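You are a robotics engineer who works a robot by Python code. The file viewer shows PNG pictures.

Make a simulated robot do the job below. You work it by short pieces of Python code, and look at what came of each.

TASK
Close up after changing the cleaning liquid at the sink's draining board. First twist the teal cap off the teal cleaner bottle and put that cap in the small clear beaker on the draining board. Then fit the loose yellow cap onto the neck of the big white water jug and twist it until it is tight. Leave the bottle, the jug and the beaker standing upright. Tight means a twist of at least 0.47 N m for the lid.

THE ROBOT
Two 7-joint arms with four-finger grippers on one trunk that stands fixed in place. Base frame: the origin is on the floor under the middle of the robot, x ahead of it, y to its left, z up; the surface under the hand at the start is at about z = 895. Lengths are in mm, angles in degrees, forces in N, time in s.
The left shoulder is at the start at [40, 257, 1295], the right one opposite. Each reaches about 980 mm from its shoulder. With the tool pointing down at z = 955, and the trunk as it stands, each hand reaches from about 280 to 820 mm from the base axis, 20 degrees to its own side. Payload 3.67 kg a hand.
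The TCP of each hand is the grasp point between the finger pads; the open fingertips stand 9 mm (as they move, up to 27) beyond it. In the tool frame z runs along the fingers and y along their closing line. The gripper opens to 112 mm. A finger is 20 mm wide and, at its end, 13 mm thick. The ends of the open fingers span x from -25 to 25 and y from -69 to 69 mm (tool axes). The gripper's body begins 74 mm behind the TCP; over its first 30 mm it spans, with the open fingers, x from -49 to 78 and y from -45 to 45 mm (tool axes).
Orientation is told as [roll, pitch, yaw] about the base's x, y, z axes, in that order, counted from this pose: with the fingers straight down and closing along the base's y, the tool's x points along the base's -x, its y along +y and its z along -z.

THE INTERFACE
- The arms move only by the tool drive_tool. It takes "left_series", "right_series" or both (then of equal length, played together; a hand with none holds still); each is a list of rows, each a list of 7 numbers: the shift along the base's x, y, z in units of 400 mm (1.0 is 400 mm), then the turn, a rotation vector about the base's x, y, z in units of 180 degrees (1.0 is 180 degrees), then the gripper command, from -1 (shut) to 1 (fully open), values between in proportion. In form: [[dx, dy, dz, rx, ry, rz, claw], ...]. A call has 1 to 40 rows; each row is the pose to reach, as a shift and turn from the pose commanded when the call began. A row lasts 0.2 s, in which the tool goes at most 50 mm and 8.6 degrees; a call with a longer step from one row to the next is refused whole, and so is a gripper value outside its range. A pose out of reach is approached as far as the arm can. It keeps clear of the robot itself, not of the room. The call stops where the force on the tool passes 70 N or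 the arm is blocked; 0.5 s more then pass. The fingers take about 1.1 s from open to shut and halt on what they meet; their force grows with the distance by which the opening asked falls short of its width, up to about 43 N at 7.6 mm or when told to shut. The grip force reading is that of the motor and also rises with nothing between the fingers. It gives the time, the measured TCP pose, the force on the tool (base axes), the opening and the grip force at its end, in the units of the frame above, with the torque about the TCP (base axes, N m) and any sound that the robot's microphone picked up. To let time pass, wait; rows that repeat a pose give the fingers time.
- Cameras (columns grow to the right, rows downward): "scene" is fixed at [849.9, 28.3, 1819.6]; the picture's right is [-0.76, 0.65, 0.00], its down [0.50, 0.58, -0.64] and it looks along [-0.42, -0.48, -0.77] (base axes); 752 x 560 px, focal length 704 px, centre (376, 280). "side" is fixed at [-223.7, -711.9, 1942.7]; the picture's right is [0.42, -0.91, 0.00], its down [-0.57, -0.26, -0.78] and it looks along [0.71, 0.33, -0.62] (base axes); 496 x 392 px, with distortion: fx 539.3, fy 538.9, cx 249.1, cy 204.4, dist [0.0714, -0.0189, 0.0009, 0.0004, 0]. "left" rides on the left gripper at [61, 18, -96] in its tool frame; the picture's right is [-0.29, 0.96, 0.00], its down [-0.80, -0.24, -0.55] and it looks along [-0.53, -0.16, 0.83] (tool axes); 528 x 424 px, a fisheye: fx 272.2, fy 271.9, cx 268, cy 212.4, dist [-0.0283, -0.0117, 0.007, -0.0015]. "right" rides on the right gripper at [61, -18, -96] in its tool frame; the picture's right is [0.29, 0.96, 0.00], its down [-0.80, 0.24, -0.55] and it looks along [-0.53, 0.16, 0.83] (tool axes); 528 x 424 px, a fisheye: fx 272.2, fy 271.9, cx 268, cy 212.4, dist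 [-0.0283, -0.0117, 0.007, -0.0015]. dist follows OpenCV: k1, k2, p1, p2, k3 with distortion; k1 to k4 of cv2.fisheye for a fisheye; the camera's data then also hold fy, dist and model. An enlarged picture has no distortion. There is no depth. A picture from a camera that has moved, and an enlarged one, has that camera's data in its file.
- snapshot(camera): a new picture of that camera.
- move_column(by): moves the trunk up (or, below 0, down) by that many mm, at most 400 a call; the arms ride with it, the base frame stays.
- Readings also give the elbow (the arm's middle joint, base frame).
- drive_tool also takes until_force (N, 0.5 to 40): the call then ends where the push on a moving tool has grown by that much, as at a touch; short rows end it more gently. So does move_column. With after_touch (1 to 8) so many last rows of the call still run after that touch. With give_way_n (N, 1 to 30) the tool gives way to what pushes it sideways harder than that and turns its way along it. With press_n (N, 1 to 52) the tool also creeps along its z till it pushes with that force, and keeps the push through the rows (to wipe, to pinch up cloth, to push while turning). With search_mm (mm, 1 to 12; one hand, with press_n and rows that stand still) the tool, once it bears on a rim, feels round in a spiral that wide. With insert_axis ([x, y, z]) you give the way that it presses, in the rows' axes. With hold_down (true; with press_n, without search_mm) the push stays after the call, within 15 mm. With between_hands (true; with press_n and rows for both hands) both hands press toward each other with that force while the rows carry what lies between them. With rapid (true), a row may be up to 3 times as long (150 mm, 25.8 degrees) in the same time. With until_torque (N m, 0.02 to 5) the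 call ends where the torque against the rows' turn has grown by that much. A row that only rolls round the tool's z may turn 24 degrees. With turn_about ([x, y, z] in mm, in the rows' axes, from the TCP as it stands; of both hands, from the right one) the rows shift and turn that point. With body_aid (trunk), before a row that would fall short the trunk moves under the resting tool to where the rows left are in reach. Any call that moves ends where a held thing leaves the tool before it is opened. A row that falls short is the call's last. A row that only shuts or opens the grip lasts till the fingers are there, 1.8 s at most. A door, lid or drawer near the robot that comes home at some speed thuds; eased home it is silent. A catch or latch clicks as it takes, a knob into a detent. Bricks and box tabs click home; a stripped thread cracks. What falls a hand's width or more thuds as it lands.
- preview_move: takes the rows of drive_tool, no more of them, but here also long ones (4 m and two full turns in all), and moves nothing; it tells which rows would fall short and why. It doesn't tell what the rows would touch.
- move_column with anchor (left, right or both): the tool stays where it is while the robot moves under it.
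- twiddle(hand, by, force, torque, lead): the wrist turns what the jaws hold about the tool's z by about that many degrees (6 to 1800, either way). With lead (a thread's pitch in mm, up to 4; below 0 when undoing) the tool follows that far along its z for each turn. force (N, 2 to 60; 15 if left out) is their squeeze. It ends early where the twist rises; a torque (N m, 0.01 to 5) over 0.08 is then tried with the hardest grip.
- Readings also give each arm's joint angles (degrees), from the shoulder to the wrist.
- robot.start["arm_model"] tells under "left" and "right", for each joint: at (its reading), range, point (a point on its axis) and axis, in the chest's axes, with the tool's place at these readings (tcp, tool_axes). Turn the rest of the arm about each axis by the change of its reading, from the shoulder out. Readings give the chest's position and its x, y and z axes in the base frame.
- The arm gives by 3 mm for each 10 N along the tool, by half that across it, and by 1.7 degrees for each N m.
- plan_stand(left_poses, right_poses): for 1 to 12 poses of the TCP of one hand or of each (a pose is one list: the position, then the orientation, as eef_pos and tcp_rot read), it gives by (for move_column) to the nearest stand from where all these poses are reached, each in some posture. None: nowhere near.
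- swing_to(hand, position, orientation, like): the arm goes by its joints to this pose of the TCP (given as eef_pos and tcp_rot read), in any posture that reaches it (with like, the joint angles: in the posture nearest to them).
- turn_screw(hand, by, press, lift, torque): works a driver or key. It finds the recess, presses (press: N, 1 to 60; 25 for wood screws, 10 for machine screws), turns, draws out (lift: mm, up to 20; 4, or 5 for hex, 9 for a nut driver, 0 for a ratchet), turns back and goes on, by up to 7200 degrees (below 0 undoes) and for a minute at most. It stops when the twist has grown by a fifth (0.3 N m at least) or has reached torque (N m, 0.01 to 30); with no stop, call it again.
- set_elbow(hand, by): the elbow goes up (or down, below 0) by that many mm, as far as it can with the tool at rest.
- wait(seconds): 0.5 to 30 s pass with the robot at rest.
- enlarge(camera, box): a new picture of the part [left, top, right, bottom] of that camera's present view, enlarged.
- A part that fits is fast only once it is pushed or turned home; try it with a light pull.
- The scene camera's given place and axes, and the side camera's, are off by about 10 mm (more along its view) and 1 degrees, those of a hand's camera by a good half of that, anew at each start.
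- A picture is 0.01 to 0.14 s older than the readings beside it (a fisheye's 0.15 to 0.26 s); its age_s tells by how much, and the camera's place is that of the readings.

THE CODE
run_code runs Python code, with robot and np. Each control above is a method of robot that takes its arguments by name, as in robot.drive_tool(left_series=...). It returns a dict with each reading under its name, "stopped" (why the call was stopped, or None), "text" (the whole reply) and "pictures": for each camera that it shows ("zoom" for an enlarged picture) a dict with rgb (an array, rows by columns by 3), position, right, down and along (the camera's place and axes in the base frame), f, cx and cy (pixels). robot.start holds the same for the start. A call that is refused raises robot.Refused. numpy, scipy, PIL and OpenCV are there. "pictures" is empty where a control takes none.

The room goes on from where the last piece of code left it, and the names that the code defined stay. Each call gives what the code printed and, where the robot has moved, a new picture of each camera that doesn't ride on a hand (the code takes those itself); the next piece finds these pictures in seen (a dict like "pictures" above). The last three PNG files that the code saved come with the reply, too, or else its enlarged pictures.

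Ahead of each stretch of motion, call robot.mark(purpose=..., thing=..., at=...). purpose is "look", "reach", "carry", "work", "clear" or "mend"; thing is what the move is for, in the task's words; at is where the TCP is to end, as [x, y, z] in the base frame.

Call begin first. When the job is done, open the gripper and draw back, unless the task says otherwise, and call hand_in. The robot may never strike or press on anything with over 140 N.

Request:
begin()

```text
The code runs in /workdir/runs/start0.
time_s: 0.0
left_eef_pos: [501.6, -82.3, 1293.3]
left_tcp_rot: [0.2, 0.1, 0.0]
left_wrist_force: [-0.1, 0.1, 0.3]
left_torque: [-0.02, 0.01, -0.02]
left_width: 112.4
left_gripper_force: 0.0
left_joint angles: [108.2, 10.0, -80.5, 82.4, -73.6, 104.3, -104.0]
left_elbow: [370.7, 287.8, 1408.7]
right_eef_pos: [419.8, -497.1, 1390.9]
right_tcp_rot: [0.0, 0.1, -0.1]
right_wrist_force: [-0.4, 0.0, -0.4]
right_torque: [-0.03, -0.01, -0.01]
right_width: 112.0
right_gripper_force: 0.0
right_joint angles: [9.6, 121.7, 12.2, 96.9, 125.2, -105.8, 12.8]
right_elbow: [38.7, -552.7, 1486.7]
trunk travel left (down, up): [-415.0, 98.0]
chest position: [5.6, -3.2, 1294.6]
chest axes: [[1.0, -0.0002, -0.0039], [0.0002, 1.0, 0.0022], [0.0039, -0.0022, 1.0]]
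at 0 s; pictures: scene, side
```

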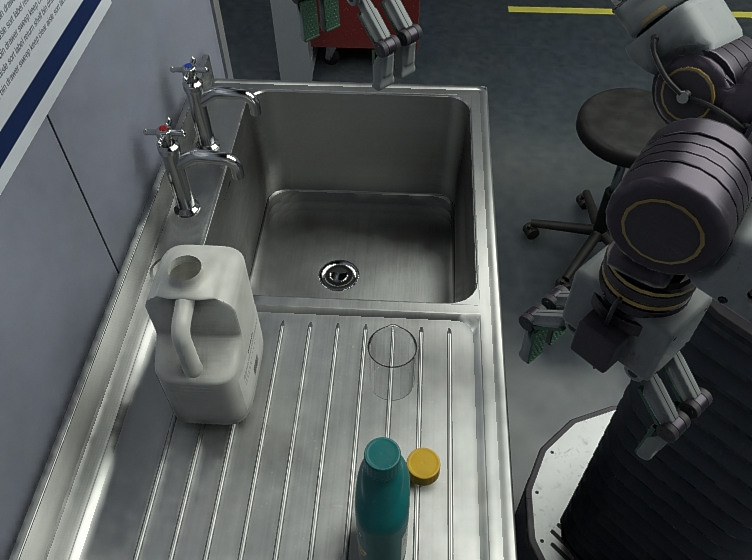

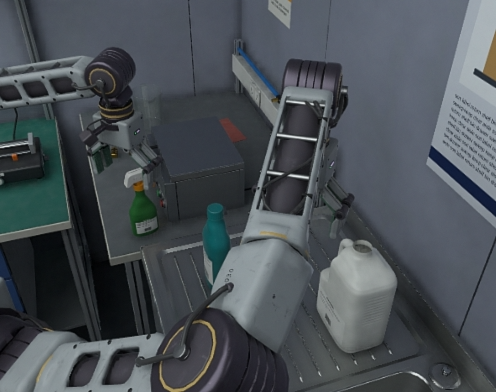

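```python
import numpy as np, json
from PIL import Image
print({k:(v if k not in('pictures',) else None) for k,v in robot.start.items()})
def save(p,name):
    Image.fromarray(p['rgb']).save(name)
P={}
for c in ['left','right']:
    r=robot.snapshot(camera=c); p=r['pictures'][c]; P[c]=p; save(p,c+'.png')
    print({k:v for k,v in p.items() if k!='rgb'})
for c in ['scene','side']:
    print({k:v for k,v in robot.start['pictures'][c].items() if k!='rgb'})
```

```text
{'stopped': None, 'text': 'time_s: 0.0\nleft_eef_pos: [501.6, -82.3, 1293.3]\nleft_tcp_rot: [0.2, 0.1, 0.0]\nleft_wrist_force: [-0.1, 0.1, 0.3]\nleft_torque: [-0.02, 0.01, -0.02]\nleft_width: 112.4\nleft_gripper_force: 0.0\nleft_joint angles: [108.2, 10.0, -80.5, 82.4, -73.6, 104.3, -104.0]\nleft_elbow: [370.7, 287.8, 1408.7]\nright_eef_pos: [419.8, -497.1, 1390.9]\nright_tcp_rot: [0.0, 0.1, -0.1]\nright_wrist_force: [-0.4, 0.0, -0.4]\nright_torque: [-0.03, -0.01, -0.01]\nright_width: 112.0\nright_gripper_force: 0.0\nright_joint angles: [9.6, 121.7, 12.2, 96.9, 125.2, -105.8, 12.8]\nright_elbow: [38.7, -552.7, 1486.7]\ntrunk travel left (down, up): [-415.0, 98.0]\nchest position: [5.6, -3.2, 1294.6]\nchest axes: [[1.0, -0.0002, -0.0039], [0.0002, 1.0, 0.0022], [0.0039, -0.0022, 1.0]]', 'time_s': 0.0, 'left_eef_pos': [501.6, -82.3, 1293.3], 'left_tcp_rot': [0.2, 0.1, 0.0], 'left_wrist_force': [-0.1, 0.1, 0.3], 'left_torque': [-0.02, 0.01, -0.02], 'left_width': 112.4, 'left_gripper_force': 0.0, 'left_joint angles': [108.2, 10.0, -80.5, 82.4, -73.6, 104.3, -104.0], 'left_elbow': [370.7, 287.8, 1408.7], 'right_eef_pos': [419.8, -497.1, 1390.9], 'right_tcp_rot': [0.0, 0.1, -0.1], 'right_wrist_force': [-0.4, 0.0, -0.4], 'right_torque': [-0.03, -0.01, -0.01], 'right_width': 112.0, 'right_gripper_force': 0.0, 'right_joint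 angles': [9.6, 121.7, 12.2, 96.9, 125.2, -105.8, 12.8], 'right_elbow': [38.7, -552.7, 1486.7], 'trunk travel left (down, up)': [-415.0, 98.0], 'chest position': [5.6, -3.2, 1294.6], 'chest axes': [[1.0, -0.0002, -0.0039], [0.0002, 1.0, 0.0022], [0.0039, -0.0022, 1.0]], 'pictures': None, 'arm_model': {'left': {'at': [108.19, 9.98, -80.51, 82.35, -73.56, 104.31, -104.03], 'range': [[-66.0, 170.0], [-23.0, 147.0], [-147.0, 147.0], [2.0, 144.0], [-164.0, 164.0], [-115.0, 115.0], [-172.0, 172.0]], 'point': [[34.9, 184.0, 0.7], [34.9, 259.4, 0.5], [133.5, 277.8, 33.2], [366.9, 289.1, 116.5], [426.2, 178.8, 157.8], [489.7, -76.3, 226.2], [490.0, -76.5, 171.2]], 'axis': [[0.0, -1.0, 0.0022], [-0.3158, 0.0021, 0.9488], [-0.9345, -0.1739, -0.3107], [0.3386, -0.1644, -0.9265], [-0.2334, 0.9392, -0.2519], [0.9701, 0.2427, 0.0059], [-0.007, 0.0034, 1.0]], 'slides': [False, False, False, False, False, False, False], 'tcp': [491.2, -77.1, 4.7], 'tool_axes': [[-1.0, -0.0002, -0.007], [-0.0001, 1.0, -0.0034], [0.007, -0.0034, -1.0]]}, 'right': {'at': [9.56, 121.73, 12.25, 96.88, 125.2, -105.84, 12.77], 'range': [[-66.0, 170.0], [-23.0, 147.0], [-147.0, 147.0], [2.0, 144.0], [-164.0, 164.0], [-115.0, 115.0], [-172.0, 172.0]], 'point': [[34.9, -178.2, 1.5], [34.9, -253.7, 1.6], [25.5, -343.2, 56.5], [33.7, -548.6, 195.6], [154.1, -548.1, 249.3], [408.5, -490.2, 325.0], [408.9, -490.4, 270.0]], 'axis': [[0.0, -1.0, 0.0022], [-0.9855, -0.0004, -0.1699], [-0.0894, -0.8493, 0.5202], [-0.3503, 0.5157, 0.7819], [0.9364, 0.2133, 0.2788], [0.2207, -0.9753, 0.0049], [0.007, -0.0035, -1.0]], 'slides': [False, False, False, False, False, False, False], 'tcp': [410.0, -490.9, 103.5], 'tool_axes': [[-1.0, 0.0002, -0.007], [0.0003, 1.0, -0.0035], [0.007, -0.0035, -1.0]]}}}
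{'position': array([ 440.7,  -65.1, 1390.7]), 'right': array([0.2879, 0.9577, 0.0022]), 'down': array([ 0.7979, -0.2412,  0.5524]), 'along': array([ 0.5296, -0.1573, -0.8336]), 'f': 272.2, 'cx': 268.0, 'cy': 212.4, 'fy': 271.9, 'dist': array([-0.0283, -0.0117,  0.007 , -0.0015]), 'model': 'fisheye', 'age_s': 0.188}
{'position': array([ 359.7, -516.6, 1488. ]), 'right': array([-2.902e-01,  9.570e-01,  9.000e-04]), 'down': array([0.7973, 0.2413, 0.5533]), 'along': array([ 0.5293,  0.1612, -0.833 ]), 'f': 272.2, 'cx': 268.0, 'cy': 212.4, 'fy': 271.9, 'dist': array([-0.0283, -0.0117,  0.007 , -0.0015]), 'model': 'fisheye', 'age_s': 0.242}
{'position': array([ 849.9,   28.3, 1819.6]), 'right': array([-0.7572,  0.6532,  0.    ]), 'down': array([ 0.5022,  0.5822, -0.6393]), 'along': array([-0.4176, -0.4841, -0.7689]), 'f': 703.9, 'cx': 376.0, 'cy': 280.0, 'age_s': 0.097}
{'position': array([-223.7, -711.9, 1942.7]), 'right': array([ 0.4228, -0.9062,  0.    ]), 'down': array([-0.5663, -0.2642, -0.7807]), 'along': array([ 0.7075,  0.3301, -0.6249]), 'f': 539.3, 'cx': 249.1, 'cy': 204.4, 'fy': 538.9, 'dist': array([ 0.0714, -0.0189,  0.0009,  0.0004,  0.    ]), 'model': 'radial', 'age_s': 0.076}
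at 0 s; pictures: left.png, right.png
```

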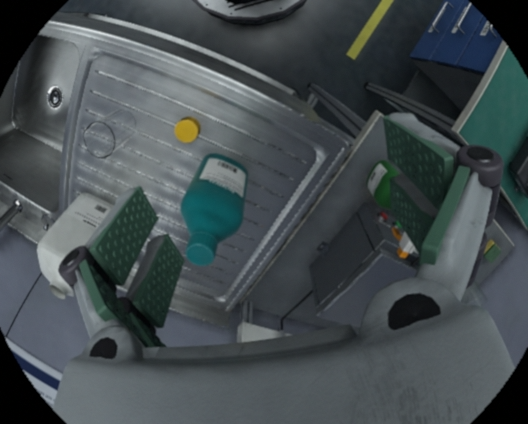

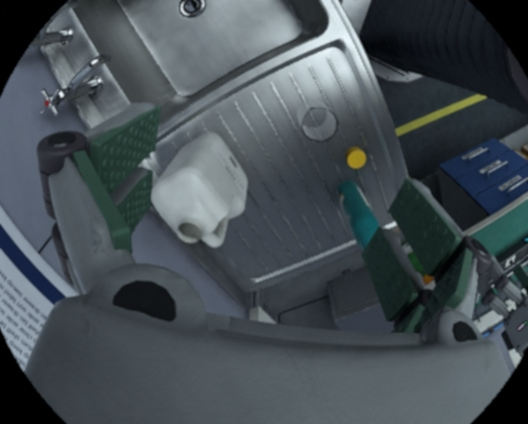

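```python
import cv2
def ray(p,u,v):
    K=np.array([[p['f'],0,p['cx']],[0,p.get('fy',p['f']),p['cy']],[0,0,1.]])
    pt=np.array([[[u,v]]],float)
    m=p.get('model')
    if m=='fisheye': x,y=cv2.fisheye.undistortPoints(pt,K,np.array(p['dist'],float))[0,0]
    elif m=='radial': x,y=cv2.undistortPoints(pt,K,np.array(p['dist'],float))[0,0]
    else: x,y=(u-p['cx'])/p['f'],(v-p['cy'])/p.get('fy',p['f'])
    d=x*np.array(p['right'])+y*np.array(p['down'])+np.array(p['along'])
    return np.array(p['position'],float),d/np.linalg.norm(d)
def proj(p,X):
    X=np.atleast_2d(np.array(X,float))-np.array(p['position'])
    c=np.stack([X@np.array(p['right']),X@np.array(p['down']),X@np.array(p['along'])],1)
    K=np.array([[p['f'],0,p['cx']],[0,p.get('fy',p['f']),p['cy']],[0,0,1.]])
    m=p.get('model')
    if m=='fisheye': o=cv2.fisheye.projectPoints(c[None],np.zeros(3),np.zeros(3),K,np.array(p['dist'],float))[0].reshape(-1,2)
    else: o=cv2.projectPoints(c,np.zeros(3),np.zeros(3),K,np.array(p['dist'],float) if m=='radial' else np.zeros(5))[0].reshape(-1,2)
    return o
def onz(p,u,v,z):
    o,d=ray(p,u,v); return o+d*(z-o[2])/d[2]
def tri(obs):
    A=np.zeros((3,3));b=np.zeros(3);R=[]
    for p,u,v in obs:
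        o,d=ray(p,u,v);M=np.eye(3)-np.outer(d,d);A+=M;b+=M@o;R.append((o,M))
    X=np.linalg.solve(A,b)
    return X,[round(float(np.linalg.norm(M@(X-o))),1) for o,M in R]
P['scene']=robot.start['pictures']['scene'];P['side']=robot.start['pictures']['side']
def zoom(c,box,name=None):
    p=robot.enlarge(camera=c,box=box)['pictures']['zoom']
    if name: save(p,name+'.png'); P[name]=p
    return p
zoom('scene',[310,400,490,560],'s_bot')
zoom('scene',[110,230,310,440],'s_jug')
zoom('side',[280,215,430,365],'d_jug')
for n in ['s_bot','s_jug','d_jug']: print(P[n]['rgb'].shape,{k:v for k,v in P[n].items() if k!='rgb'})
```

```text
(560, 752, 3) {'position': array([ 849.9,   28.3, 1819.6]), 'right': array([-0.7572,  0.6532,  0.    ]), 'down': array([ 0.5022,  0.5822, -0.6393]), 'along': array([-0.4176, -0.4841, -0.7689]), 'f': 2463.8, 'cx': 292.0, 'cy': -420.0, 'age_s': 0.097}
(560, 752, 3) {'position': array([ 849.9,   28.3, 1819.6]), 'right': array([-0.7572,  0.6532,  0.    ]), 'down': array([ 0.5022,  0.5822, -0.6393]), 'along': array([-0.4176, -0.4841, -0.7689]), 'f': 1877.2, 'cx': 818.7, 'cy': 133.3, 'age_s': 0.097}
(388, 496, 3) {'position': array([-223.7, -711.9, 1942.7]), 'right': array([ 0.4228, -0.9062,  0.    ]), 'down': array([-0.5663, -0.2642, -0.7807]), 'along': array([ 0.7075,  0.3301, -0.6249]), 'f': 1403.1, 'cx': -25.5, 'cy': -27.3, 'age_s': 0.076}
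at 0 s; pictures: s_bot.png, s_jug.png, d_jug.png
```

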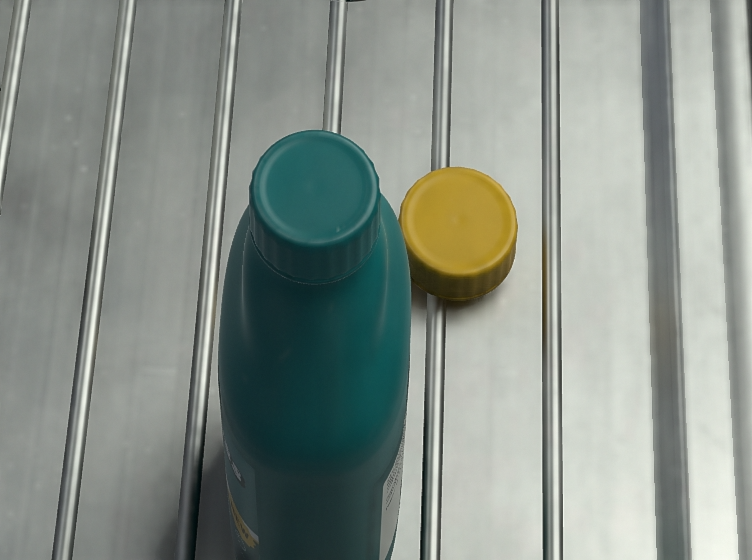

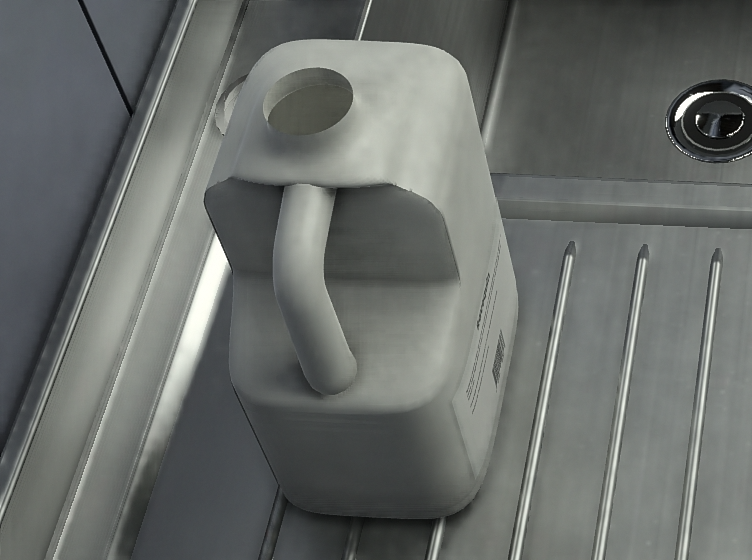

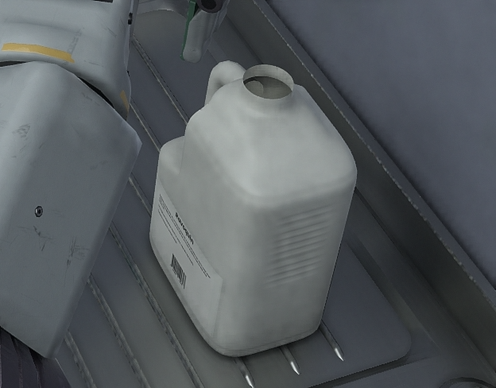

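```python
zoom('side',[180,195,280,295],'d_bot')
zoom('left',[160,100,280,280],'l_bot')
zoom('right',[135,120,265,260],'r_jug')
```

```text
at 0 s; pictures: d_bot.png, l_bot.png, r_jug.png
```

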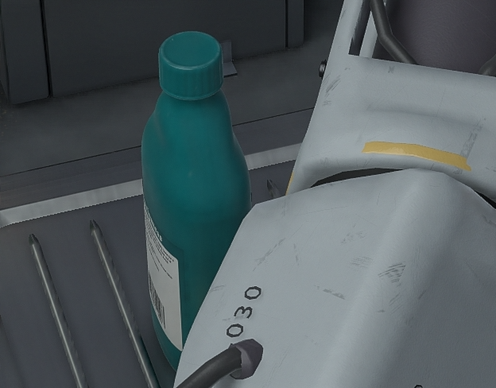

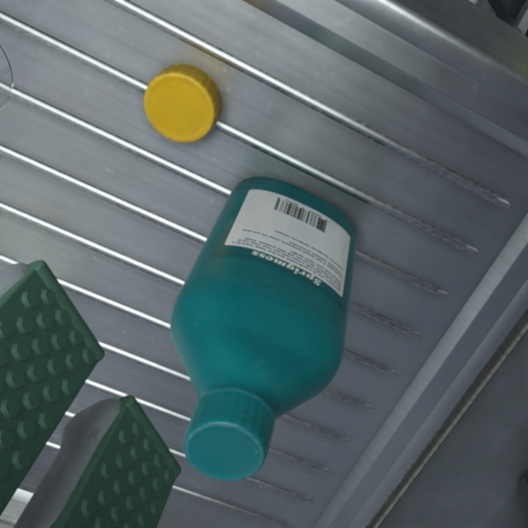

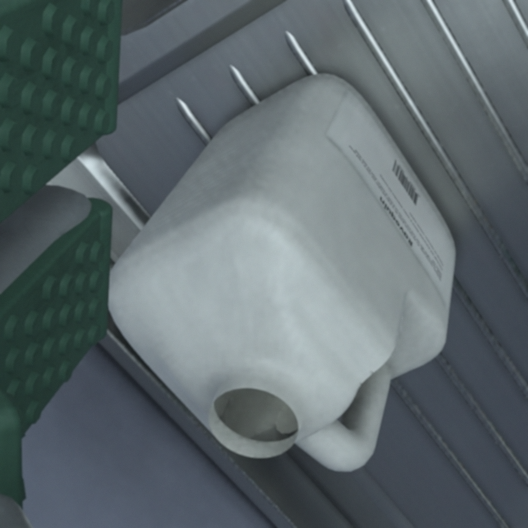

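```python
zoom('scene',[330,305,456,415],'s_beak')
zoom('left',[65,90,215,180],'l_beak')
zoom('right',[280,90,410,260],'r_beak')
```

```text
at 0 s; pictures: s_beak.png, l_beak.png, r_beak.png
```

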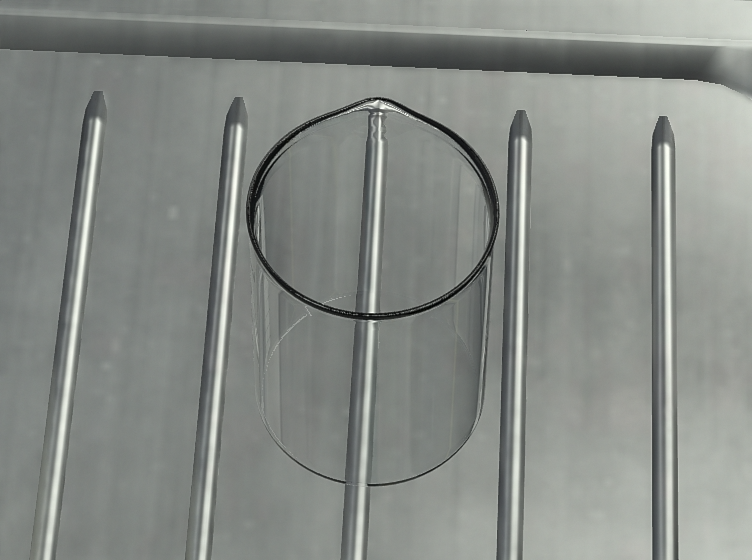

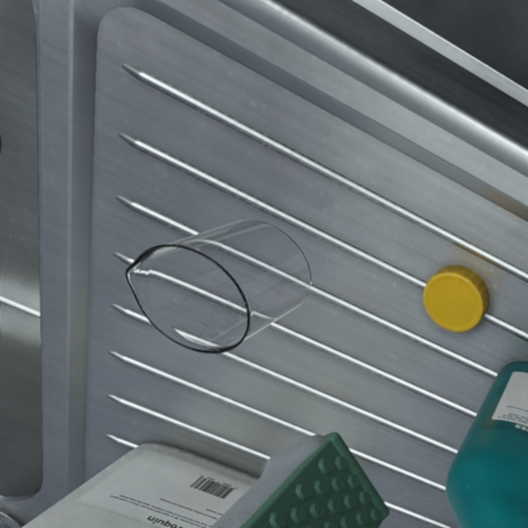

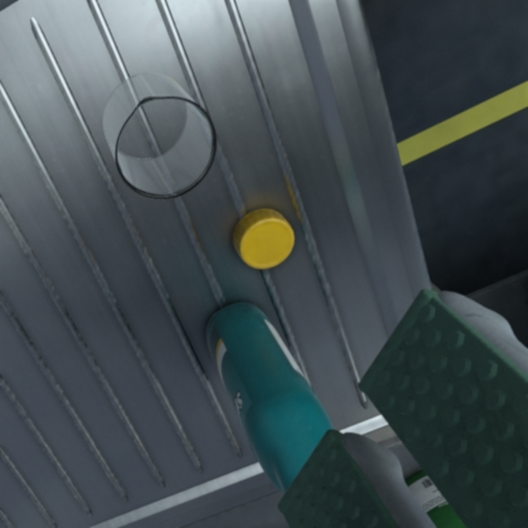

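```python
print('teal',tri([(P['s_bot'],315,187),(P['d_bot'],190,49),(P['l_bot'],224,451)]))
for a,b in [(0,1),(0,2),(1,2)]:
    L=[(P['s_bot'],315,187),(P['d_bot'],190,49),(P['l_bot'],224,451)];print(tri([L[a],L[b]]))
print('yellow',tri([(P['s_bot'],459,220),(P['r_beak'],266,244),(P['l_bot'],179,107)]))
print('neck',tri([(P['s_jug'],308,101),(P['d_jug'],268,81),(P['r_jug'],254,423)]))
print('beaker',tri([(P['s_beak'],373,213),(P['l_beak'],190,298),(P['r_beak'],166,147)]))
print('spout',tri([(P['s_beak'],378,99),(P['l_beak'],127,273),(P['r_beak'],143,99)]))
print('ribs')
for s,l in [((664,117),(122,66)),((520,111),(119,135)),((238,97),(114,253)),((99,92),(112,306))]:
    print(tri([(P['s_beak'],*s),(P['l_beak'],*l)]))
```

```text
teal (array([ 634.54680746, -217.10441282, 1142.70281868]), [4.5, 5.4, 3.9])
(array([ 632.71752461, -219.43956378, 1143.92679046]), [4.3, 4.3])
(array([ 632.12074645, -212.50792652, 1147.35336286]), [1.9, 1.9])
(array([ 642.60817282, -218.0104607 , 1135.77962318]), [1.3, 1.3])
yellow (array([ 523.20238512, -249.17297731,  915.07662154]), [1.7, 2.1, 3.0])
neck (array([ 654.28678184, -567.77083777, 1144.35379702]), [1.9, 4.1, 5.3])
beaker (array([ 459.64410295, -384.61020101,  986.76770122]), [2.5, 1.6, 3.3])
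spout (array([ 434.33773213, -411.86110705,  988.48285304]), [2.4, 2.3, 2.8])
ribs
(array([ 323.4146358 , -399.17835787,  892.07180494]), [2.0, 2.0])
(array([ 355.22106889, -432.14151917,  889.97893653]), [1.7, 1.7])
(array([ 419.15055059, -496.12702312,  888.7284739 ]), [1.5, 1.5])
(array([ 452.55107745, -525.60878728,  891.53589952]), [1.1, 1.1])
at 0 s; pictures: none, as the robot has not moved
```

```python
zoom('scene',[270,245,470,395],'s_rib')
zoom('right',[170,0,350,150],'r_rib')
zoom('left',[25,55,135,215],'l_rib')
```

```text
at 0 s; pictures: s_rib.png, r_rib.png, l_rib.png
```

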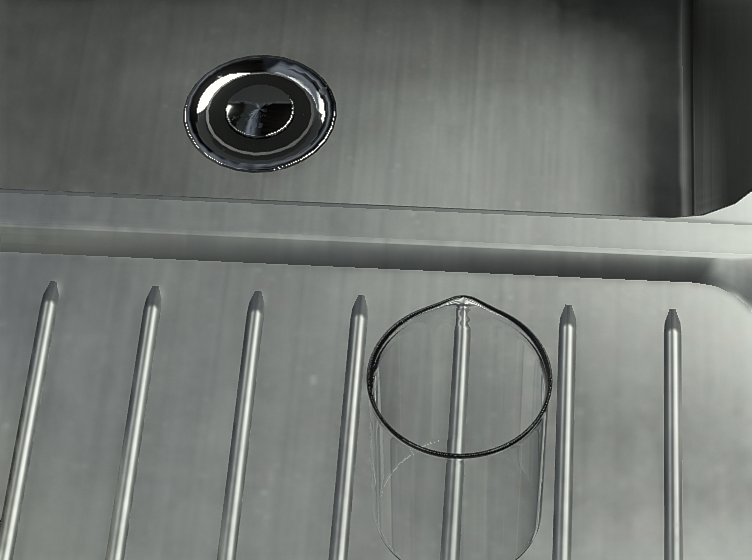

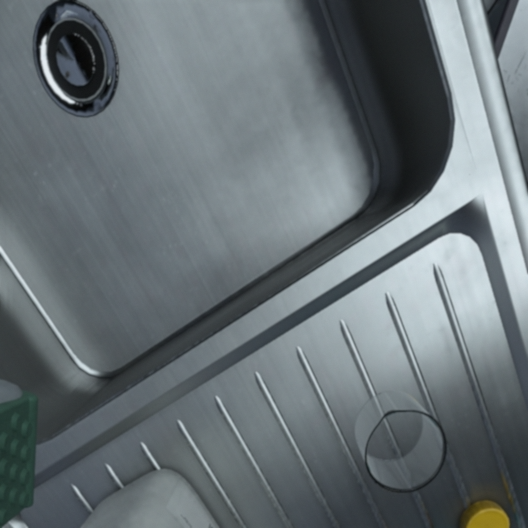

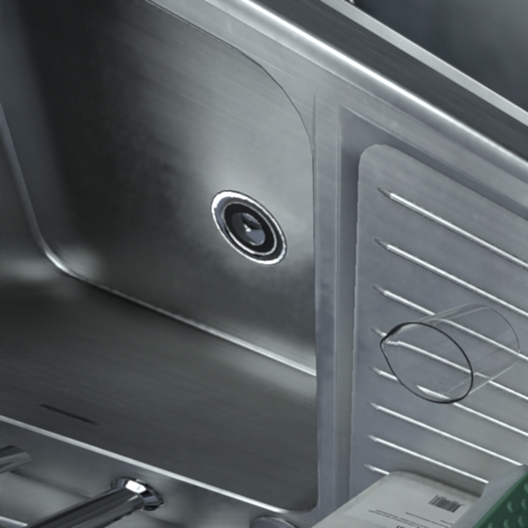

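```python
zoom('side',[135,230,235,310],'d_rib2')
zoom('right',[235,185,385,300],'r_rib2')
zoom('left',[205,135,345,310],'l_rib2')
```

```text
at 0 s; pictures: d_rib2.png, r_rib2.png, l_rib2.png
```

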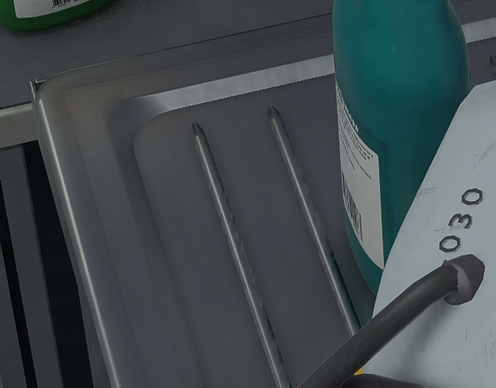

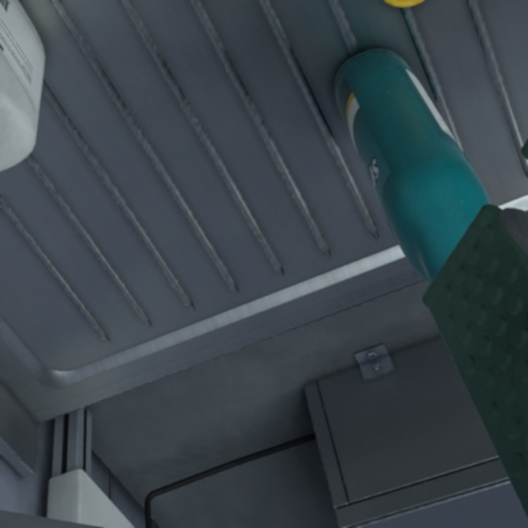

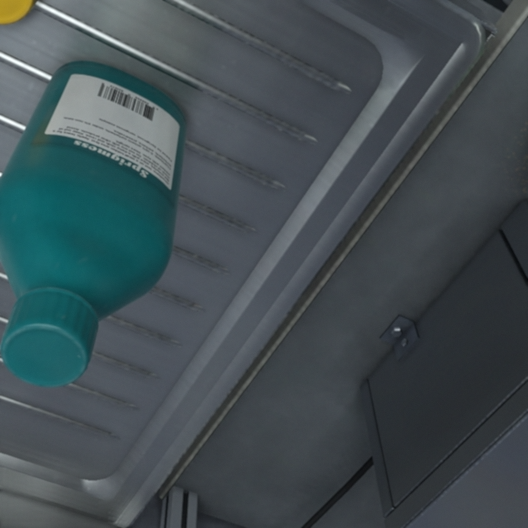

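```python
zoom('scene',[500,270,740,470],'s_lg')
zoom('scene',[285,0,435,100],'s_rg')
zoom('side',[70,90,180,190],'d_lg')
```

```text
at 0 s; pictures: s_lg.png, s_rg.png, d_lg.png
```

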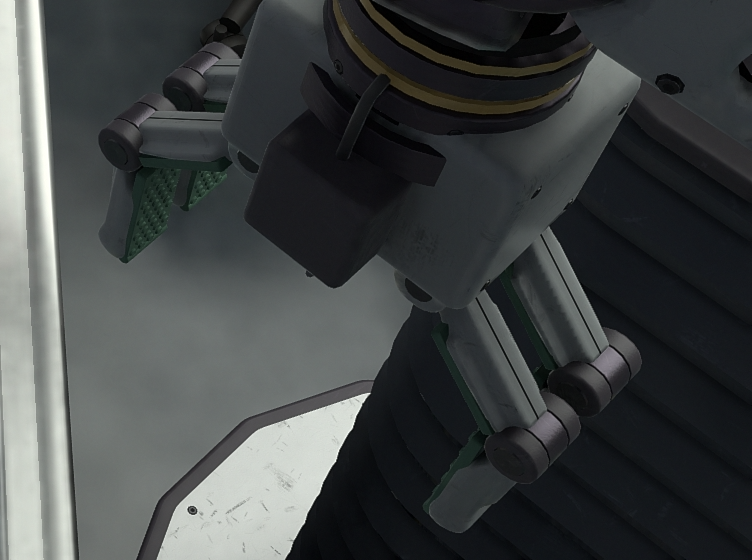

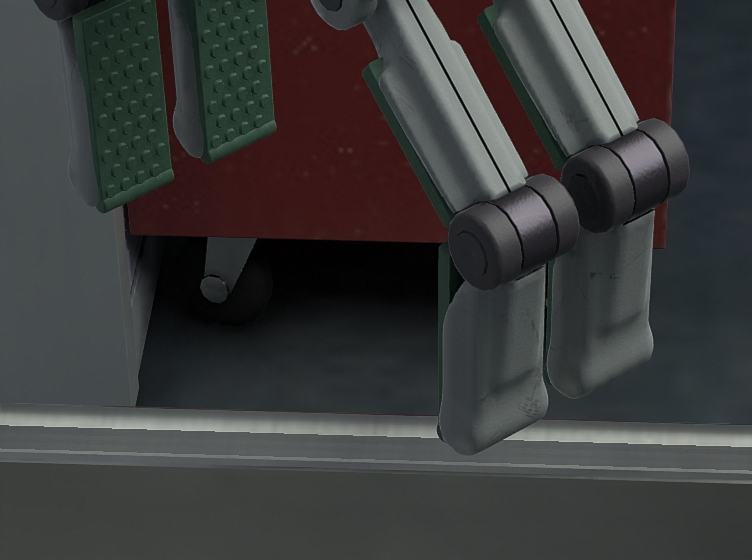

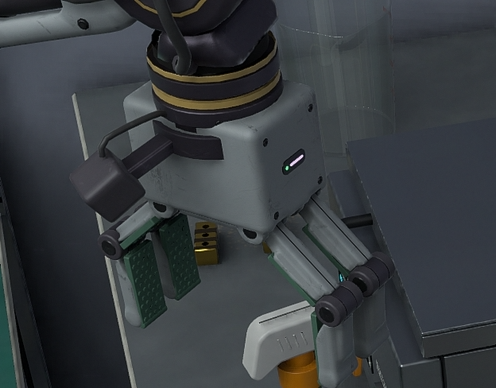

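```python
from scipy.spatial.transform import Rotation as Ro, Slerp
from scipy.optimize import least_squares
R0=np.diag([-1.,1,-1])
def rpy2R(r): return Ro.from_euler('xyz',r,degrees=True).as_matrix()@R0
def R2rpy(R): return Ro.from_matrix(R@R0.T).as_euler('xyz',degrees=True)
S=robot.start
def pose(h,s=None):
    s=s or S; return np.array(s[h+'_eef_pos'],float),rpy2R(s[h+'_tcp_rot'])
camof={'s':'scene','d':'side','l':'left','r':'right'}
def tag(p,c):
    p['cam']=c
    if c in('left','right'): p['tp'],p['tR']=pose(c)
    else: p['tR']=np.eye(3)
for n,p in P.items(): tag(p,n if n in camof.values() else camof[n[0]])
def zoom(c,box,name=None):
    p=robot.enlarge(camera=c,box=[int(b) for b in box])['pictures']['zoom']; tag(p,c)
    if name: save(p,name+'.png'); P[name]=p
    return p
def snap(c,name):
    p=robot.snapshot(camera=c)['pictures'][c]; tag(p,c); save(p,name+'.png'); P[name]=p; return p
CAMS=['scene','side','left','right']
COR={c:np.zeros(6) for c in CAMS}
def cp(p,cor=None):
    if isinstance(p,str): p=P[p]
    k=(cor or COR)[p['cam']];q=dict(p);T=p['tR']
    Rw=Ro.from_rotvec(T@np.radians(k[3:])).as_matrix()
    q['position']=np.array(p['position'])+T@k[:3]
    for a in('right','down','along'): q[a]=Rw@np.array(p[a])
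    return q
OBS=[] # (pic, name, u, v, sigma)
def add(pic,d,s=1.5):
    for k,(u,v) in d.items(): OBS.append((pic,k,u,v,s))
add('s_rib',{'n0':(672,309),'n1':(568,305),'n3':(361,295),'n4':(258,291),'n5':(156,286),'n6':(54,281),'drain':(260,113)})
add('r_rib',{'n0':(436,263),'n1':(388,291),'n2':(342,319),'n3':(298,345),'n4':(256,371),'n5':(217,395),'n6':(178,419),'n7':(141,441),'n8':(106,463),'n9':(72,484),'drain':(76,58)})
add('l_beak',{'n0':(122,66),'n1':(119,135),'n2':(116,197),'n3':(114,253),'n4':(112,305),'n5':(110,352),'n6':(108,395),'n7':(106,435),'spout':(127,273)})
add('l_rib',{'drain':(248,227)})
add('d_jug',{'n7':(252,387),'n8':(298,374),'n9':(343,361),'neck':(268,81)})
add('d_rib2',{'f0':(194,123),'f1':(270,106),'f4':(492,56)})
add('l_rib2',{'f0':(352,90),'f1':(318,140),'f2':(286,187),'f3':(257,231),'f4':(230,271),'f5':(205,309),'f6':(181,343),'f7':(159,376),'f8':(139,407),'f9':(119,436)},2)
add('r_rib2',{'f3':(378,239),'f4':(330,257),'f5':(283,275),'f6':(237,293),'f7':(193,310),'f8':(150,326),'f9':(108,342)},2)
add('s_bot',{'teal':(315,187),'yel':(459,220)});add('d_bot',{'teal':(190,49)});add('l_bot',{'teal':(224,451),'yel':(179,107)})
add('r_beak',{'yel':(266,244),'spout':(143,99),'f0':(366,409)});add('s_beak',{'spout':(378,99)})
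add('s_jug',{'neck':(308,101)});add('r_jug',{'neck':(254,423)})
KNOWN={}
for h in('left','right'):
    p,R=pose(h)
    for x in(25,5,-5,-25):
        for y in(-1,1): KNOWN[f'{h[0]}{x}_{y}']=p+R@np.array([x,y*56.5,9])
add('s_rg',{'r-25_-1':(104,212),'r-5_-1':(173,179),'r5_-1':(207,163),'r25_-1':(276,130)},6)
add('s_lg',{'l-25_-1':(125,263),'l5_-1':(187,211)},4)
add('d_lg',{'l25_1':(143,327),'l5_1':(167,309),'l-5_1':(178,300),'l-25_1':(201,283)},3)
add('l_bot',{'l25_-1':(42,262),'l5_-1':(103,357),'l-5_-1':(132,397),'l-25_-1':(180,472)},8)
add('r_beak',{'r25_1':(430,291),'r5_1':(360,385),'r-5_1':(331,431),'r-25_1':(279,503)},8)
PTS={}
def BA(verbose=True):
    global COR,PTS,G
    free=sorted({o[1] for o in OBS if o[1] not in KNOWN and not(o[1][0] in 'nf' and o[1][1:].isdigit())})
    x0=list(np.concatenate([COR[c] for c in CAMS]))+[323,-399,892,45,45,470,892]
    for k in free: x0+=list(tri([(cp(o[0]),o[2],o[3]) for o in OBS if o[1]==k])[0])
    def unpack(x):
        cor={c:x[6*i:6*i+6] for i,c in enumerate(CAMS)};g=x[24:31];pts=dict(KNOWN)
        a=np.radians(g[3]);e=np.array([np.cos(a),np.sin(a),0]);n=np.array([np.sin(a),-np.cos(a),0])
        for i in range(10):
            pts[f'n{i}']=g[:3]+n*g[4]*i;pts[f'f{i}']=np.array([g[0],g[1],g[6]])+n*g[4]*i+e*g[5]
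        for i,k in enumerate(free): pts[k]=x[31+3*i:34+3*i]
        return cor,pts,g
    def res(x):
        cor,pts,g=unpack(x);r=[];C={n:cp(n,cor) for n in {o[0] for o in OBS}}
        for pic,k,u,v,s in OBS: r+=list((proj(C[pic],pts[k])[0]-[u,v])/s)
        for c in CAMS:
            f=1 if c in('scene','side') else .55
            r+=list(cor[c][:3]/(8*f))+list(cor[c][3:]/(.7*f))
        return np.array(r)
    so=least_squares(res,np.array(x0,float),loss='soft_l1');COR,PTS,G=unpack(so.x)
    sd=np.sqrt(np.diag(np.linalg.inv(so.jac.T@so.jac)))
    if verbose:
        for c in CAMS: print(c,COR[c].round(2))
        print('grid',G.round(1))
        for i,k in enumerate(free): print(k,PTS[k].round(1),sd[31+3*i:34+3*i].round(1))
        r=so.fun[:2*len(OBS)].reshape(-1,2);print('rms',np.sqrt((r**2).mean()))
        for o,e in zip(OBS,r):
            if np.abs(e).max()>1.3: print(o,(e*o[4]).round(1))
np.set_printoptions(suppress=True,linewidth=160)
BA()
```

```text
scene [ 4.07  2.91 -1.07 -0.28 -0.42 -0.85]
side [-0.38 -2.12  3.9  -0.21 -0.25  0.84]
left [ 0.69  0.73  1.05 -0.02 -0.57  0.15]
right [-5.48 -2.12  1.47 -0.39 -0.15  0.36]
grid [ 328.  -394.1  891.8   44.9   45.   484.3  891.4]
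drain [ 250.9 -788.2  615.1] [3.5 5.3 9.1]
neck [ 655.4 -563.3 1149.6] [1.2 1.5 1.4]
spout [ 438.7 -409.   987.6] [1.4 1.4 2.3]
teal [ 636.5 -212.1 1144.5] [1.  0.9 1.4]
yel [ 529.5 -247.3  913.9] [1.5 1.4 2.8]
rms 0.3367045608728737
at 0 s; pictures: none, as the robot has not moved
```

```python
def circ(c,r,n=60):
    t=np.linspace(0,2*np.pi,n);return np.array(c,float)+np.stack([r*np.cos(t),r*np.sin(t),0*t],1)
def sup(c,a,b,ang,e=2.,n=80):
    t=np.linspace(0,2*np.pi,n);x=a*np.sign(np.cos(t))*np.abs(np.cos(t))**(2/e);y=b*np.sign(np.sin(t))*np.abs(np.sin(t))**(2/e)
    A=np.radians(ang);return np.array(c,float)+np.stack([x*np.cos(A)-y*np.sin(A),x*np.sin(A)+y*np.cos(A),0*t],1)
def ov(pic,curves,size=None):
    q=cp(pic);im=q['rgb'].copy()
    for i,cv in enumerate(curves):
        col=[(255,0,0),(255,255,0),(0,255,0),(255,0,255),(0,128,255)][i%5]
        for u,v in proj(q,cv):
            if abs(u)<5000 and abs(v)<5000: cv2.circle(im,(int(u*16),int(v*16)),10,col,-1,cv2.LINE_AA,4)
    return im
def sheet(ims,name,h=520):
    Image.fromarray(np.concatenate([cv2.resize(i,(int(i.shape[1]*h/i.shape[0]),h),interpolation=cv2.INTER_CUBIC) for i in ims],1)).save(name+'.png')
def zat(c,X,half,name,base=None):
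    u,v=proj(cp(base or c),X)[0];H,W=P[base or c]['rgb'].shape[:2]
    u=np.clip(u,half,W-half);v=np.clip(v,half,H-half)
    p=zoom(c,[u-half,v-half,u+half,v+half]);P[name]=p;return p
def fitc(pic,pts,z):
    X=np.array([onz(cp(pic),u,v,z) for u,v in pts])[:,:2]
    s=least_squares(lambda x:np.linalg.norm(X-x[:2],axis=1)-x[2],[*X.mean(0),20]);return s.x.round(1),s.fun.round(1)
print('teal',fitc('s_bot',[(250,190),(380,186),(317,130),(314,247)],1143.5))
print('yel',fitc('s_bot',[(400,222),(517,222),(457,167),(459,276)],913))
print('neck',fitc('s_jug',[(263,108),(353,96),(315,68),(300,136)],1149.6))
print('neck',fitc('r_jug',[(208,415),(298,430),(245,388),(262,458)],1149.6))
print('beak',fitc('s_beak',[(247,213),(500,213),(373,321),(283,140),(470,143),(290,293),(460,289)],987.6))
T=PTS['teal'];Y=PTS['yel'];N=PTS['neck']
cur=[circ(T-[0,0,1],19.5),circ(T-[0,0,25],19.5),sup([T[0],T[1],900],48,27,45,2.6),sup([T[0],T[1],1050],48,27,45,2.6),circ(Y,23),circ(Y-[0,0,20],23)]
sheet([ov(n,cur) for n in['s_bot','l_bot']],'o1');sheet([ov(n,cur) for n in['d_bot','r_beak']],'o2')
```

```text
teal (array([ 636.3, -212.3,   18.9]), array([ 0.3,  0.3, -0.3, -0.3]))
yel (array([ 529.4, -247.4,   22.9]), array([ 0.,  0., -0., -0.]))
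neck (array([ 655.4, -563. ,   21. ]), array([-0.1, -0.1,  0.1,  0.1]))
neck (array([ 656. , -563.6,   21.1]), array([-0., -0.,  0.,  0.]))
beak (array([ 465.7, -381.2,   35.5]), array([-0.1, -0.2,  0.6, -0.3,  0.6,  0.1, -0.7]))
at 0 s; pictures: o1.png, o2.png
```

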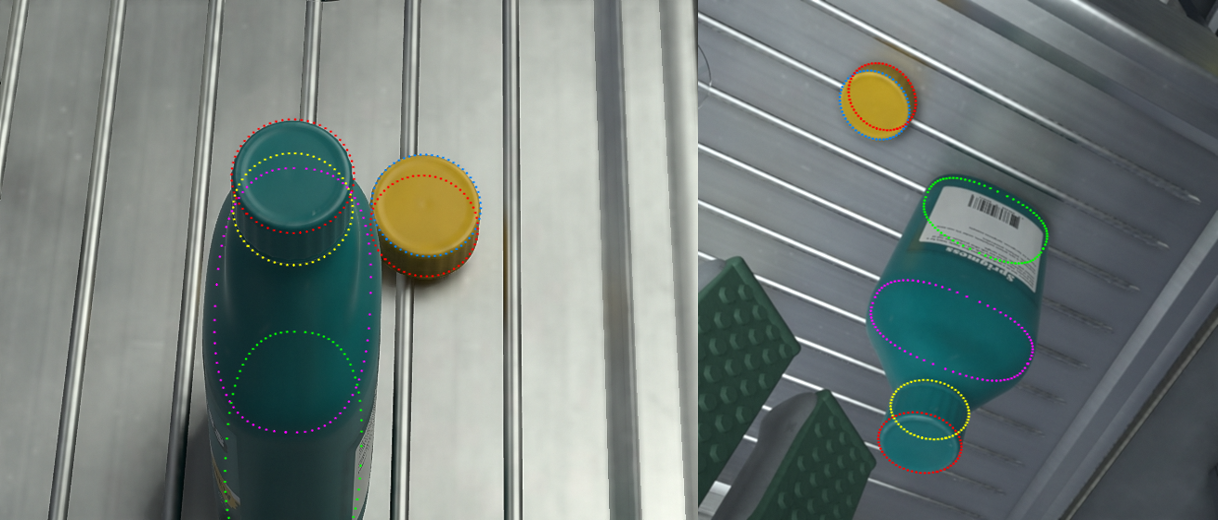

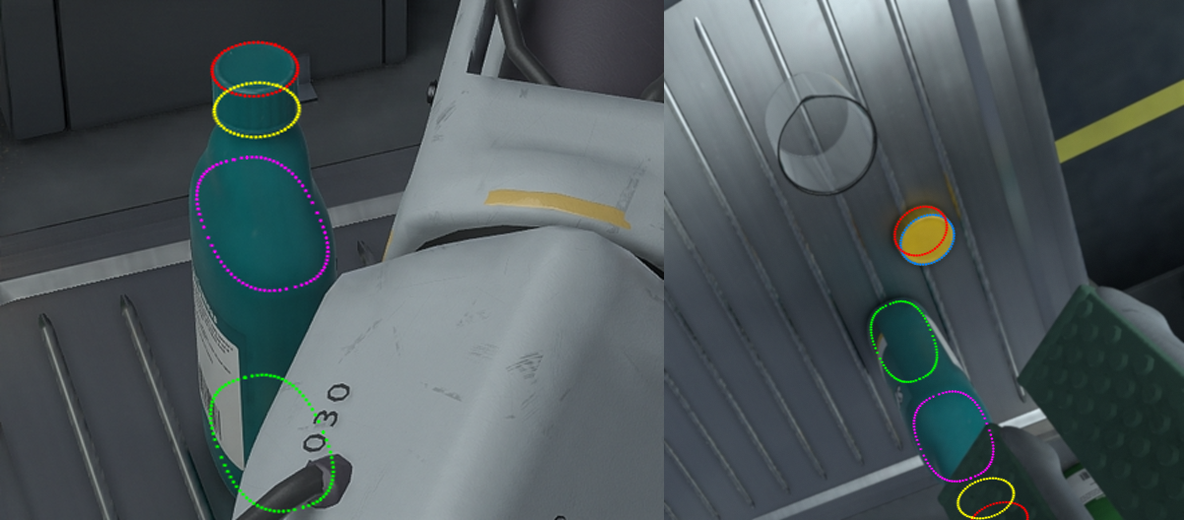

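```python
def onplane(p,u,v,X0,n):
    o,d=ray(p,u,v);return o+d*((np.array(X0)-o)@n)/(d@n)
a=np.radians(45);e=np.array([np.cos(a),np.sin(a),0]);nn=np.array([np.sin(a),-np.cos(a),0])
for uv in [(228,195),(207,240),(190,277),(175,308),(171,330),(176,352),(190,380),(356,235),(352,275),(347,315),(345,345),(338,370),(315,395)]:
    X=onplane(cp('l_bot'),*uv,T,nn);print(uv,((X-T)@e).round(1),X[2].round())
Image.fromarray(cv2.resize(P['l_bot']['rgb'][150:500,120:400],None,fx=3,fy=3,interpolation=cv2.INTER_CUBIC)).save('o3.png')
cur=[sup([N[0],N[1],z],88,59,45,6,120) for z in(905,1020,1085)]+[circ(N,21),circ(N-[0,0,12],21)]
sheet([ov(n,cur) for n in['s_jug','r_jug']],'o1');sheet([ov(n,cur) for n in['d_jug']],'o2',700)
```

```text
(228, 195) -51.0 900.0
(207, 240) -49.8 972.0
(190, 277) -48.9 1020.0
(175, 308) -48.6 1054.0
(171, 330) -45.4 1074.0
(176, 352) -38.4 1090.0
(190, 380) -26.6 1106.0
(356, 235) 51.1 868.0
(352, 275) 51.8 933.0
(347, 315) 51.8 988.0
(345, 345) 52.9 1022.0
(338, 370) 50.3 1050.0
(315, 395) 38.8 1080.0
at 0 s; pictures: o3.png, o1.png, o2.png
```

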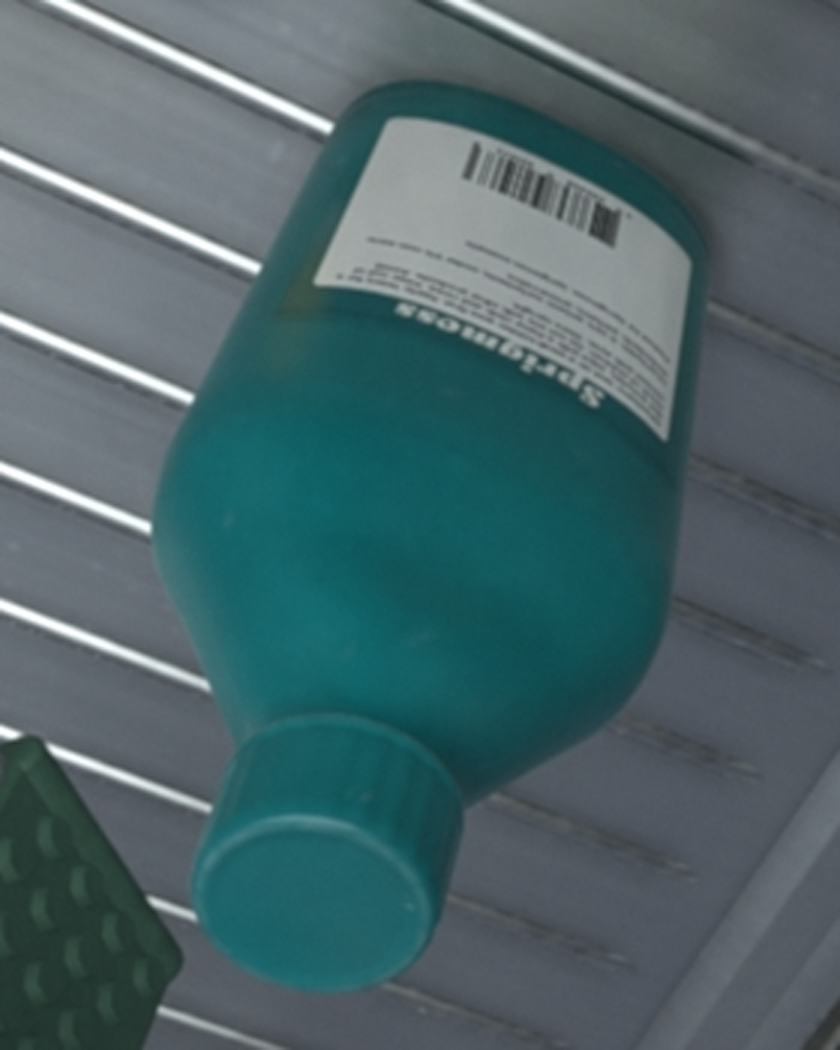

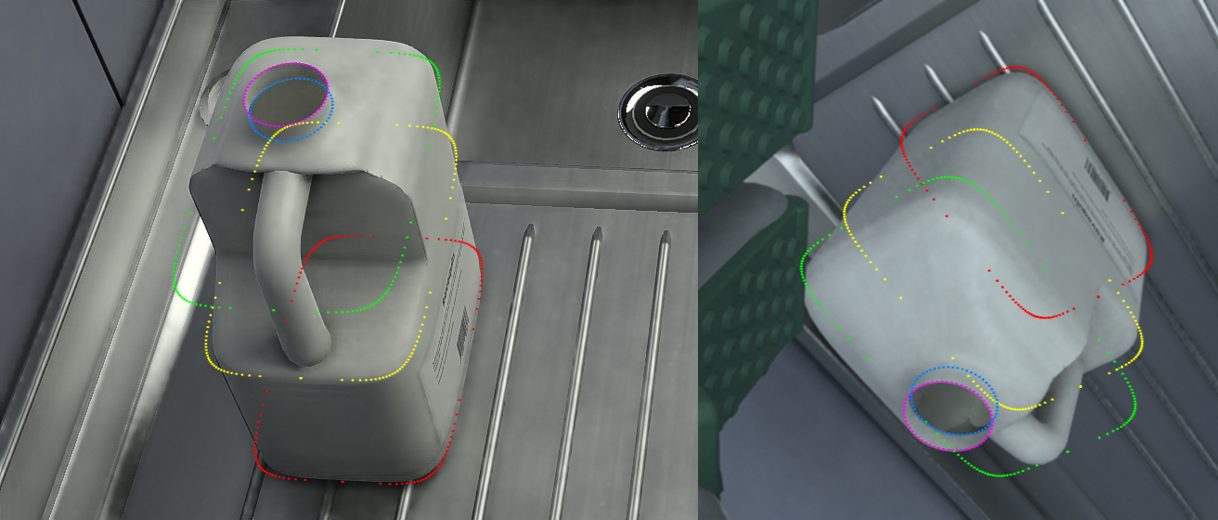

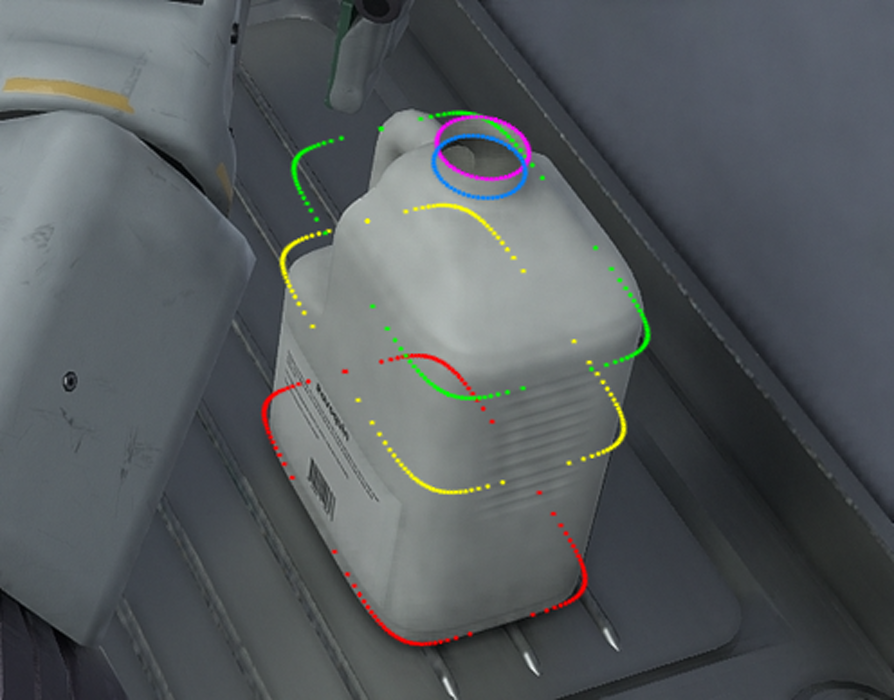

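```python
from scipy.interpolate import BSpline
def Ryaw(yaw,tilt=0):
    # tilt: fingers swing from straight down toward the yaw direction
    return Ro.from_euler('z',yaw,degrees=True).as_matrix()@Ro.from_euler('y',-tilt,degrees=True).as_matrix()@R0
CMD={h:[*pose(h),112.] for h in('left','right')}
def bez(ps,s):
    ps=[np.array(p,float) for p in ps]
    while len(ps)>1: ps=[a*(1-s)+b*s for a,b in zip(ps[:-1],ps[1:])]
    return ps[0]
def sm(t): t=np.clip(t,0,1);return t*t*(3-2*t)
def path(h,ctrl,R=None,w=None,n=12,rs=(0,1),ws=(0,1),ps=(0,1),frm=None):
    p0,Ra,w0=frm or CMD[h];R=Ra if R is None else R;w=w0 if w is None else w
    rv=Ro.from_matrix(R@Ra.T).as_rotvec()
    ss=np.linspace(0,1,200);C=np.array([bez([p0]+list(ctrl),s) for s in ss]);L=np.r_[0,np.cumsum(np.linalg.norm(np.diff(C,axis=0),axis=1))]+ss*1e-6
    out=[]
    for i in range(1,n+1):
        t=i/n;f=lambda r:(t-r[0])/(r[1]-r[0])
        s=np.interp(sm(f(ps))*L[-1],L,ss)
        out.append([bez([p0]+list(ctrl),s),Ro.from_rotvec(rv*sm(f(rs))).as_matrix()@Ra,w0+(w-w0)*np.clip(f(ws),0,1)])
    return out
def rows(h,tr):
    p0,Ra,_=CMD[h]
    return [[*map(float,(p-p0)/400),*map(float,Ro.from_matrix(R@Ra.T).as_rotvec()/np.pi),float(np.clip(w/56-1,-1,1))] for p,R,w in tr]
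def steps(h,tr):
    t=[CMD[h]]+tr
    return round(max(np.linalg.norm(a[0]-b[0]) for a,b in zip(t,t[1:])),1),round(max(np.degrees(Ro.from_matrix(a[1]@b[1].T).magnitude()) for a,b in zip(t,t[1:])),1)
def prev(**tr):
    for h in tr: print(h,steps(h,tr[h]))
    print(robot.preview_move(**{h+'_series':rows(h,t) for h,t in tr.items()})['text'])
def go(left=None,right=None,**kw):
    global S
    tr={h:t for h,t in(('left',left),('right',right)) if t}
    r=robot.drive_tool(**{h+'_series':rows(h,t) for h,t in tr.items()},**kw);S=r
    for h,t in tr.items():
        CMD[h]=list(t[-1]) if not r['stopped'] and not any(k in kw for k in('press_n','give_way_n')) else [*pose(h),t[-1][2]]
    print(r['text']);return r
B=np.array([636.6,-212.0,0])
RL=Ryaw(-45,70);zl=RL[:,2]
GL=B+[0,0,1012]+4*nn
tl=path('left',[GL-190*zl+[0,0,40],GL-75*zl],RL,112,n=18,rs=(0,.92))
tr_=path('right',[[600,-260,1370],B+[0,0,1215]],Ryaw(-20),70,n=18,ps=(.1,1))
prev(left=tl,right=tr_)
print(robot.plan_stand(left_poses=[[*GL,*R2rpy(RL)]],right_poses=[[*(B+[0,0,1154]),0,0,-20],[465.7,-381.2,1018,0,0,0],[529.4,-247.4,925,0,0,13],[655.4,-563.2,1160,0,0,13],[655.4,-563.2,1215,0,0,13]]))
W=N-57*nn-55*e;W[2]=1065
for tilt in(90,80,70):
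    RW=Ryaw(-56,tilt);print(robot.plan_stand(left_poses=[[*(W-26*RW[:,2]),*R2rpy(RW)]],right_poses=[[655.4,-563.2,1160,0,0,13],[655.4,-563.2,1215,0,0,13]])['text'])
```

```text
left (np.float64(24.2), np.float64(7.4))
right (np.float64(38.8), np.float64(1.7))
left hand would fall short: row 15, 16, 17, 18 (row 15: joint 5 at its end (1 is at the shoulder); short by 16.0 mm and 4.0 degrees; another posture of the arm reaches the last pose; with body_aid the robot looks for a place from which the rows are in reach)
{'stopped': None, 'text': 'by: 0.0', 'by': 0.0, 'pictures': {}}
solution.py:74: UserWarning: Gimbal lock detected. Setting third angle to zero since it is not possible to uniquely determine all angles.
by: None
by: None
by: None
at 0 s; pictures: scene, side
```

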